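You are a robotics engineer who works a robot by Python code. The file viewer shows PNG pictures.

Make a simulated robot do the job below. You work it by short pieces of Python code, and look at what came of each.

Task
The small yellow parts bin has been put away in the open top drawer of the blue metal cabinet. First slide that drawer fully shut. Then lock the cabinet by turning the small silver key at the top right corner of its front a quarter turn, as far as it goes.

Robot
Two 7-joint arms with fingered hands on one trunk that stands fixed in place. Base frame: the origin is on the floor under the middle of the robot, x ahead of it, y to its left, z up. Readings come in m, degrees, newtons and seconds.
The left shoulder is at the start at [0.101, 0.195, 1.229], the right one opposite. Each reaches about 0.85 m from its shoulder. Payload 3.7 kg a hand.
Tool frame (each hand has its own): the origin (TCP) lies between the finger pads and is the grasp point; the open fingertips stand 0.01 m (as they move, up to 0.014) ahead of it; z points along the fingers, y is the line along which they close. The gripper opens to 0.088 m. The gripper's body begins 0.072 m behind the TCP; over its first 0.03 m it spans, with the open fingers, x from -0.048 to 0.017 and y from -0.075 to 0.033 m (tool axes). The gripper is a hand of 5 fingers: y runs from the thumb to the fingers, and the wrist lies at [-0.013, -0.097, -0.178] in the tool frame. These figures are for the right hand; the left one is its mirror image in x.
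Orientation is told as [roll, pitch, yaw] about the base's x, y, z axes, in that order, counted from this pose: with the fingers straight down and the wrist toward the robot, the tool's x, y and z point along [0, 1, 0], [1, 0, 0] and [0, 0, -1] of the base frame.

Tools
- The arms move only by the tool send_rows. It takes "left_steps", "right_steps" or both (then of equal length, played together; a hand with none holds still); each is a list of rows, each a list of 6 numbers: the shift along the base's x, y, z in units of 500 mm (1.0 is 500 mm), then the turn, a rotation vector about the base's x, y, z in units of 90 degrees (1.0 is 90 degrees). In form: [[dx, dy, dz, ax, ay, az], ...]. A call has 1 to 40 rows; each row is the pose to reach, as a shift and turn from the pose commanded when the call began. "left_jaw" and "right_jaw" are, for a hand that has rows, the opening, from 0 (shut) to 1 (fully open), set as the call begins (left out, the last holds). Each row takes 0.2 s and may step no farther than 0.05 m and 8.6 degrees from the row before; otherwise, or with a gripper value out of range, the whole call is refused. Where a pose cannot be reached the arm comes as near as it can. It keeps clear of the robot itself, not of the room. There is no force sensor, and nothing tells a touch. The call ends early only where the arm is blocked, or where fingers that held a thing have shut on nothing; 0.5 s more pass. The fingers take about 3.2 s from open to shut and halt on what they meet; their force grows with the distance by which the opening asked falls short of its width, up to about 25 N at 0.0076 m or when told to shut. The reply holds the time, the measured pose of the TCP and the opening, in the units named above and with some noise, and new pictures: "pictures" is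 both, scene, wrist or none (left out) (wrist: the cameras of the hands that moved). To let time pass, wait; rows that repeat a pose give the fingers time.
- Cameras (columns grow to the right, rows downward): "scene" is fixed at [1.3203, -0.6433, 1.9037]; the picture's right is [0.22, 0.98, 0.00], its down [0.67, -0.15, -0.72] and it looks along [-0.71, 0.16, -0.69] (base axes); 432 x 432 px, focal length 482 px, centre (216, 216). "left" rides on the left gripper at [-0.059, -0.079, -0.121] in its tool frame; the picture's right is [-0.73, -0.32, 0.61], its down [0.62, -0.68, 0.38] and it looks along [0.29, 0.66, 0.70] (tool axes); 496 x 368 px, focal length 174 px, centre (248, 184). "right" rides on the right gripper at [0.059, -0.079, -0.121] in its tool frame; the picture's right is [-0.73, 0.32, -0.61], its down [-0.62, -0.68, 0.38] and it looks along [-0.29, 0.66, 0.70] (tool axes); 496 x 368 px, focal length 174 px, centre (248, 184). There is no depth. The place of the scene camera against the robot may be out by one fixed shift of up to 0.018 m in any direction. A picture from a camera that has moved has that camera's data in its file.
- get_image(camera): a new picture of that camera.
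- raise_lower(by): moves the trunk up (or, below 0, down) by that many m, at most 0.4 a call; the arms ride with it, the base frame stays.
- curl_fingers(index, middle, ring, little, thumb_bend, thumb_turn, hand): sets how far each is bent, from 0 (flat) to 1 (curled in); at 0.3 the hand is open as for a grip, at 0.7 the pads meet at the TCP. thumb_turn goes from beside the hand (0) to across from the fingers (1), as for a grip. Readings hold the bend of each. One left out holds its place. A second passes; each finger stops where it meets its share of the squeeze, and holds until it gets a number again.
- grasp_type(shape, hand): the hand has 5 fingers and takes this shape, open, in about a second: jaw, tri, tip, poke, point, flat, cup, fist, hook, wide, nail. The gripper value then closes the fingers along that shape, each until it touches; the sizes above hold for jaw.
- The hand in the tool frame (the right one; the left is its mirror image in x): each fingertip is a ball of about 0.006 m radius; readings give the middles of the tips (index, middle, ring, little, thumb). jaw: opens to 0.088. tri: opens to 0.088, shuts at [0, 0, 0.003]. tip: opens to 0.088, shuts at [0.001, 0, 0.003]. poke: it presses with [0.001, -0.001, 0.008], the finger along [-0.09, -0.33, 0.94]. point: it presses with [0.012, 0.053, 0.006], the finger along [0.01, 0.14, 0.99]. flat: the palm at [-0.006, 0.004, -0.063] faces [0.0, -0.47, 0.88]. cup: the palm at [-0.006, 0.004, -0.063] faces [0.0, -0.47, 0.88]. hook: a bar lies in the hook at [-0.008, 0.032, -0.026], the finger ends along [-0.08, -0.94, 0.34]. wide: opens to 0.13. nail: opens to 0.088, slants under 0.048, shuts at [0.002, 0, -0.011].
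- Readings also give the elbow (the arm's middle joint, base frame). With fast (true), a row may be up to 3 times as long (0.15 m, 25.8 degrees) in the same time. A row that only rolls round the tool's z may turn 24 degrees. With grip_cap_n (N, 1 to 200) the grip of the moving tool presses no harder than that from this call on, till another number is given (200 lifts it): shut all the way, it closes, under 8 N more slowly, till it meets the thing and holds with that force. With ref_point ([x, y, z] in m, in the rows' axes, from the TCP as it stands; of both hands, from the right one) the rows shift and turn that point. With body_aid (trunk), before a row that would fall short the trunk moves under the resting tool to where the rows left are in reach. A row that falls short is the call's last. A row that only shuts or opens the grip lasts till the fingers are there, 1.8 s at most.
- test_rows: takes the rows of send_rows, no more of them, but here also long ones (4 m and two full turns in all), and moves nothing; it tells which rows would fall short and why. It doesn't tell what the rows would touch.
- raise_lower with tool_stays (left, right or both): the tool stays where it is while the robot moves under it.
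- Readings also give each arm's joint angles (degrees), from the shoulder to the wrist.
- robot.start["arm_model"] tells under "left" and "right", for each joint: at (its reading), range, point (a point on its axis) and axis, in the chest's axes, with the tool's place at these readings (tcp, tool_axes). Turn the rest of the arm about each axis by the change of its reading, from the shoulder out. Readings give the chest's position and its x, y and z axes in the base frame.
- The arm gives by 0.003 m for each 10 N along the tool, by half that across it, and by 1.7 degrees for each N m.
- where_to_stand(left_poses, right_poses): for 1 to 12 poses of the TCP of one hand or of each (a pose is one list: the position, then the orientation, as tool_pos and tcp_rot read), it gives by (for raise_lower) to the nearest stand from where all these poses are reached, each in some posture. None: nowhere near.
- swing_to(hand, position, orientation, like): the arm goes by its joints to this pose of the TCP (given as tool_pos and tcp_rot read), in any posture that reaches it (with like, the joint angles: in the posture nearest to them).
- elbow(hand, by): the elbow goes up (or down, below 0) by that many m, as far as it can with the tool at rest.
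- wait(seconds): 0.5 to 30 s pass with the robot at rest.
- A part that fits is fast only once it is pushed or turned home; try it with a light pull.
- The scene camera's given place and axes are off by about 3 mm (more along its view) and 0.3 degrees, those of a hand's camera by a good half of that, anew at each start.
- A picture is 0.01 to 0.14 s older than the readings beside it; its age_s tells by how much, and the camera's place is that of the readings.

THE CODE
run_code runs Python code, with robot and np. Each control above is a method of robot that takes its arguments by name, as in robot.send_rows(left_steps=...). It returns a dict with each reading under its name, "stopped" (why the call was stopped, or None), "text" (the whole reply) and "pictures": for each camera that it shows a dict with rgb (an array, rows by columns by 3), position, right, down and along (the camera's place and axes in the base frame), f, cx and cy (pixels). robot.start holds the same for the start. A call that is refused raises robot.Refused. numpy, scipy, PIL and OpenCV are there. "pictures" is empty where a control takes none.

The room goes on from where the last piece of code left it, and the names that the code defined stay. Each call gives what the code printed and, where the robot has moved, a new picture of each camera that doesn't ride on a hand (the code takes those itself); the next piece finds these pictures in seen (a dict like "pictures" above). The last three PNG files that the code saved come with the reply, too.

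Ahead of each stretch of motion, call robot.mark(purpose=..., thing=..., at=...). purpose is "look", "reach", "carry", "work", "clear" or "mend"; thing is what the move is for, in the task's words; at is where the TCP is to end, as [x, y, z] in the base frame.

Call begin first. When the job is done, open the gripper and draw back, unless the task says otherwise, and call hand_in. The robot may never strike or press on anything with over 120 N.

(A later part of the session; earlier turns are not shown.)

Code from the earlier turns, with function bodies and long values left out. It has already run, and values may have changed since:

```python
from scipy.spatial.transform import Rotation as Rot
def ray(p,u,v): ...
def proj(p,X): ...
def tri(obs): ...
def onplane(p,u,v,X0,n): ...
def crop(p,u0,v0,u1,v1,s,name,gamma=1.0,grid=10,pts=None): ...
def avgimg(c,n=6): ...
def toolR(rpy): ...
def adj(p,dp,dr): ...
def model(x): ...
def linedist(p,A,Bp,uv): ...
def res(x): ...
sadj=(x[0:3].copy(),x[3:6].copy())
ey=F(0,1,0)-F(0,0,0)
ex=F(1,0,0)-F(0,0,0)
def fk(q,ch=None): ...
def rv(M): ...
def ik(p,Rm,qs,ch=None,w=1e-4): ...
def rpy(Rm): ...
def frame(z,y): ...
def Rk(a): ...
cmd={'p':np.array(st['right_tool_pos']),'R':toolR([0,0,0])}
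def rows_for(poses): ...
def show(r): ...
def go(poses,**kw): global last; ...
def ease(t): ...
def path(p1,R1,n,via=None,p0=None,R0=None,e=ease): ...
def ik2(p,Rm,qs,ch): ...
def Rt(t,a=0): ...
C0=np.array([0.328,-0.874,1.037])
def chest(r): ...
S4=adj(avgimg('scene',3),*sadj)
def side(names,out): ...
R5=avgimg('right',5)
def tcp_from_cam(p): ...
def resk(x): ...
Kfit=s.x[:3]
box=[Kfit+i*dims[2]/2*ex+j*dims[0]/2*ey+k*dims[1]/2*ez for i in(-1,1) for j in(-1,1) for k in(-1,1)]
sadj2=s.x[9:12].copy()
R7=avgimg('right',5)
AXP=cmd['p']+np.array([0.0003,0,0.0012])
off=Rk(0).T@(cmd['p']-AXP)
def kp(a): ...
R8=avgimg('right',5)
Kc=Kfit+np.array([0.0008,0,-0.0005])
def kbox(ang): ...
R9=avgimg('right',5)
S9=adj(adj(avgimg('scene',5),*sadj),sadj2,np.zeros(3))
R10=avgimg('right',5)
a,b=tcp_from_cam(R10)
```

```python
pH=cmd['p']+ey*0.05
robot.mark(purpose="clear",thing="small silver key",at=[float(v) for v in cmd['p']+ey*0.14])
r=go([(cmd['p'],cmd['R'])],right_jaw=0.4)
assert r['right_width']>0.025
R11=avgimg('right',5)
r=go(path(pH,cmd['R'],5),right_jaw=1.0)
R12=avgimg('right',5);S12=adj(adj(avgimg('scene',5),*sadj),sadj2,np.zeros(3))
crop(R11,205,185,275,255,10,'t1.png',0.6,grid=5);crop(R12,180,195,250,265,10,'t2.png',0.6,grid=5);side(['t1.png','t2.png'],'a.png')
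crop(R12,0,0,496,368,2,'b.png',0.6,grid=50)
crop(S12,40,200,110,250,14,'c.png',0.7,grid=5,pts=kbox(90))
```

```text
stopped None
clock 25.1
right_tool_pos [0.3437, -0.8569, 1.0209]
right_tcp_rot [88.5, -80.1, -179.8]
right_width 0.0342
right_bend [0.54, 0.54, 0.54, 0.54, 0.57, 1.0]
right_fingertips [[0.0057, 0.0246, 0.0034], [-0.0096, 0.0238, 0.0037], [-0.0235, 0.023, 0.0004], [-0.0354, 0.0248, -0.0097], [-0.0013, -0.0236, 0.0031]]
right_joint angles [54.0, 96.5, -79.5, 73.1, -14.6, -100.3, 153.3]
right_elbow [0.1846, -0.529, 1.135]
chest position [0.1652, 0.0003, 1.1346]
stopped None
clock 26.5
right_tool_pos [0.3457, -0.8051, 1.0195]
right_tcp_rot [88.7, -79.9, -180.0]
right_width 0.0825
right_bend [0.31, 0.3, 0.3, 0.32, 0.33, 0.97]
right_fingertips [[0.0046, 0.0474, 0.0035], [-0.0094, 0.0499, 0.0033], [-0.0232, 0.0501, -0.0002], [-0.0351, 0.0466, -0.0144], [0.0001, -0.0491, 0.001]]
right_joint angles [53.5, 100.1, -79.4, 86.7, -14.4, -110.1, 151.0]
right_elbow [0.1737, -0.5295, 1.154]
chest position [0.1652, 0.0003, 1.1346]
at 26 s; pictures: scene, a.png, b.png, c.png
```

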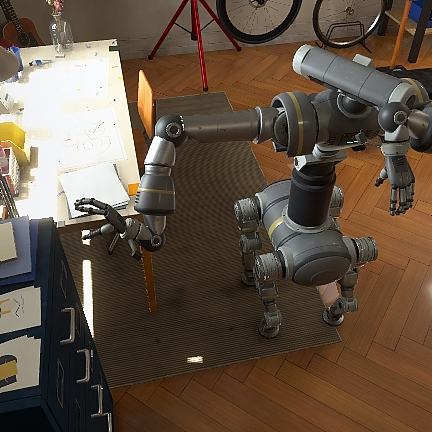

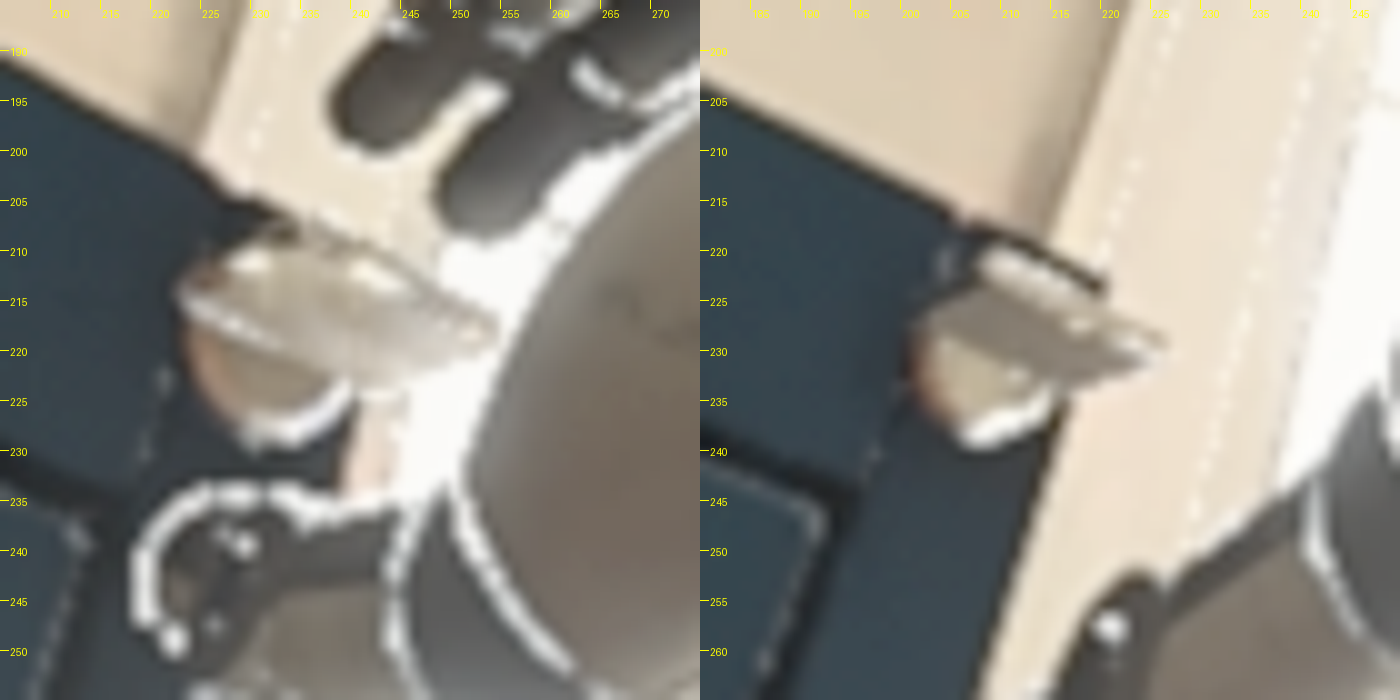

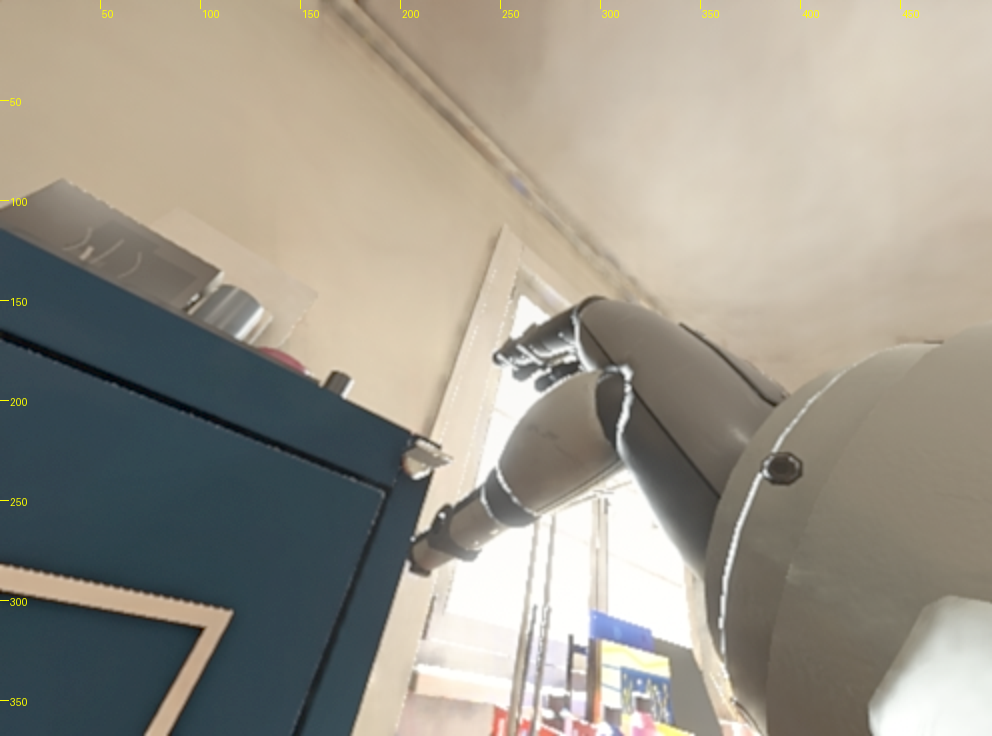

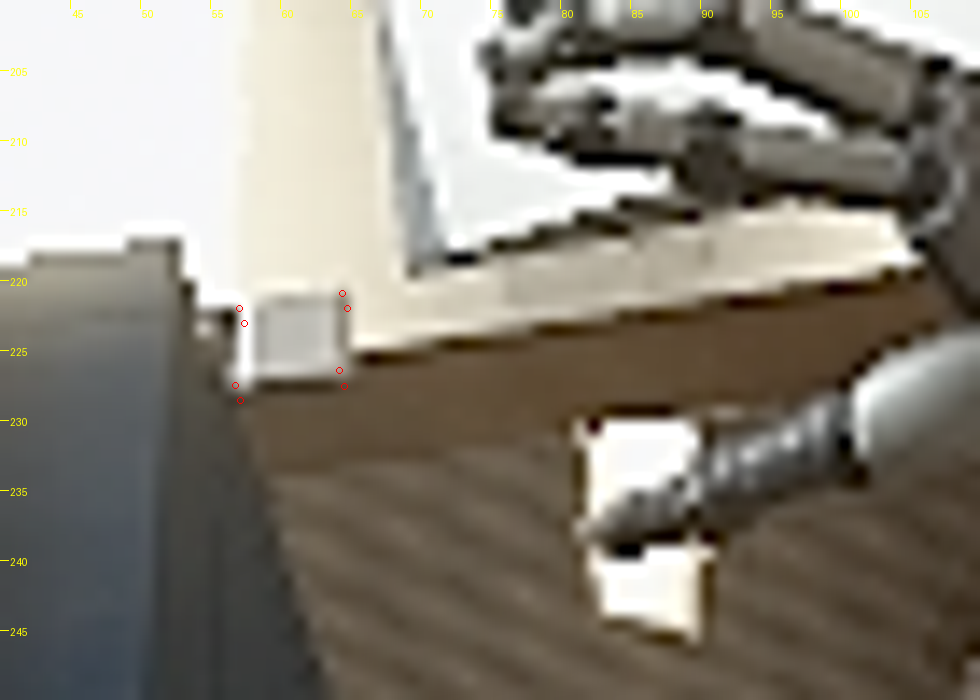

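```python
def ang(p,uv1,uv2,X0):
    d=onplane(p,*uv2,X0,ey)-onplane(p,*uv1,X0,ey);return np.degrees(np.arctan2(-(d@ex),d[2])),np.linalg.norm(d)
print('before',ang(R5,(202.3,229),(218,240.3),Kc-ey*0.0095))
print('after',ang(R12,(208.3,222.6),(225.3,231.3),Kc+ey*0.0095),ang(R12,(209.5,219.5),(226.7,228.7),Kc+ey*0.0095),ang(R11,(222.7,215),(241,224.6),Kc-ey*0.0095))
print('cabinet top edge',ang(R12,(100,163),(205,216),C0))
pI=cmd['p']+ey*0.08+np.array([0,0,0.01])
ps=path(pI,Rk(60),8)
t=robot.test_rows(right_steps=rows_for(ps))['text'];print(t)
if 'every row' in t:
    robot.mark(purpose="clear",thing="small silver key",at=[float(v) for v in pI])
    r=go(ps)
R13=avgimg('right',4);S13=adj(adj(avgimg('scene',4),*sadj),sadj2,np.zeros(3))
crop(R13,0,0,496,368,2,'a.png',0.6,grid=50)
crop(S4,30,205,110,432,5,'t1.png',0.5);crop(S13,30,205,110,432,5,'t2.png',0.5);side(['t1.png','t2.png'],'b.png')
```

```text
before (np.float64(1.3095103045690961), np.float64(0.022781405922297618))
after (np.float64(91.60917581530525), np.float64(0.02119067289798221)) (np.float64(92.21183641558356), np.float64(0.021865778158673282)) (np.float64(90.3784789999315), np.float64(0.020648456261408547))
cabinet top edge (np.float64(90.69797462703461), np.float64(0.1127286793305502))
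every row is in reach
right fingertips at the last pose, as now bent (base frame): [[0.374, -0.73, 1.069], [0.362, -0.729, 1.078], [0.351, -0.726, 1.085], [0.338, -0.711, 1.089], [0.321, -0.726, 0.987]]
stopped None
clock 28.6
right_tool_pos [0.3447, -0.7262, 1.0305]
right_tcp_rot [-89.8, -59.9, -1.6]
right_width 0.0824
right_bend [0.31, 0.3, 0.3, 0.32, 0.33, 0.97]
right_fingertips [[0.0046, 0.0474, 0.0035], [-0.0094, 0.0499, 0.0033], [-0.0233, 0.0516, -0.0002], [-0.0351, 0.0466, -0.0144], [0.0001, -0.0491, 0.001]]
right_joint angles [40.7, 113.9, -78.9, 112.5, -25.5, -110.2, 120.2]
right_elbow [0.1628, -0.5078, 1.2301]
chest position [0.1652, 0.0003, 1.1346]
at 29 s; pictures: scene, a.png, b.png
```

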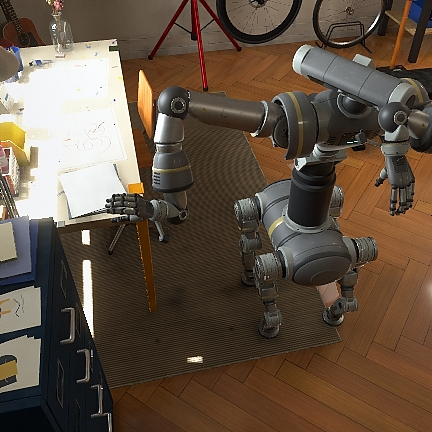

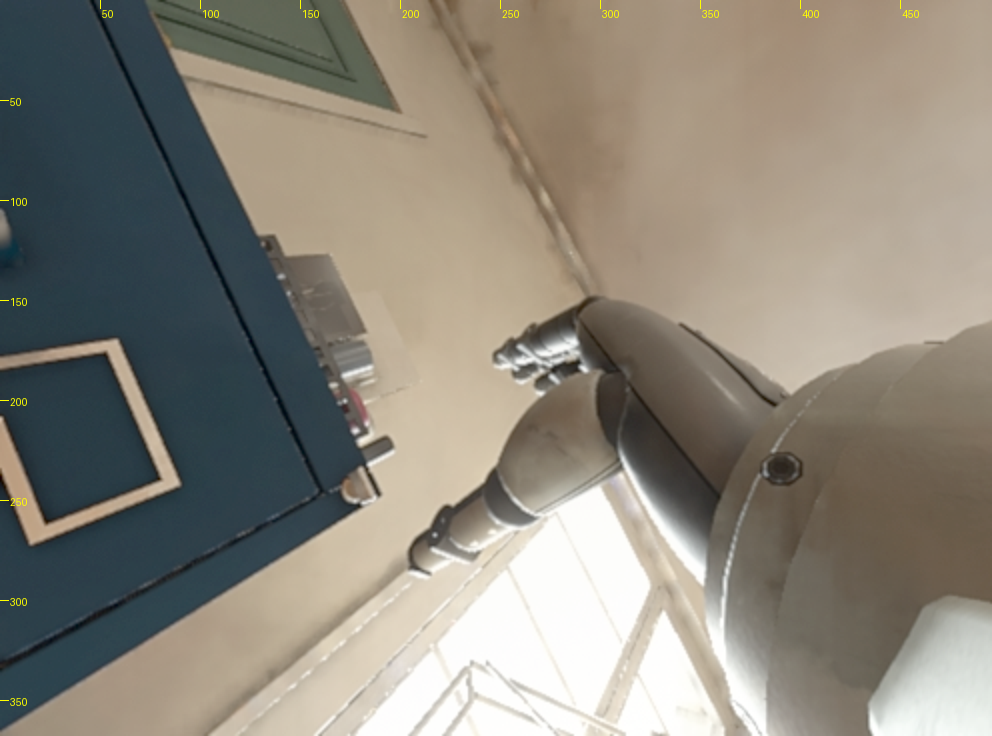

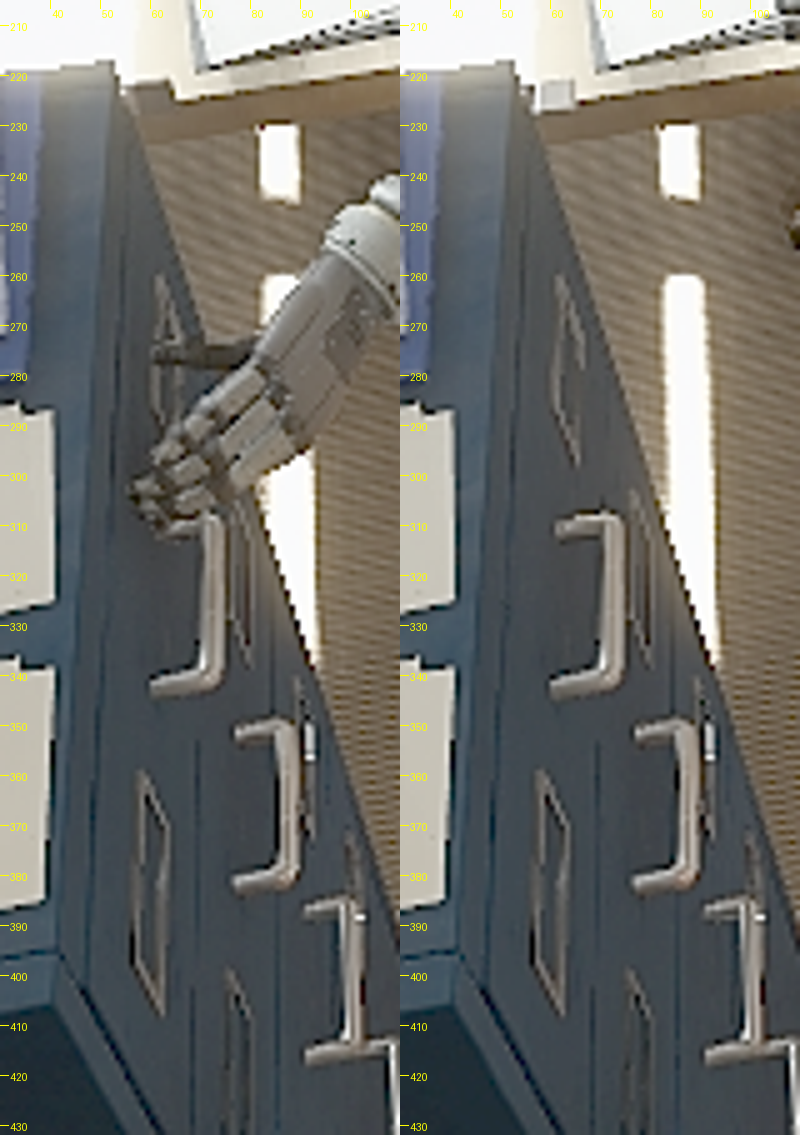

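Request:
hand_in()

```text
Handed in.
```

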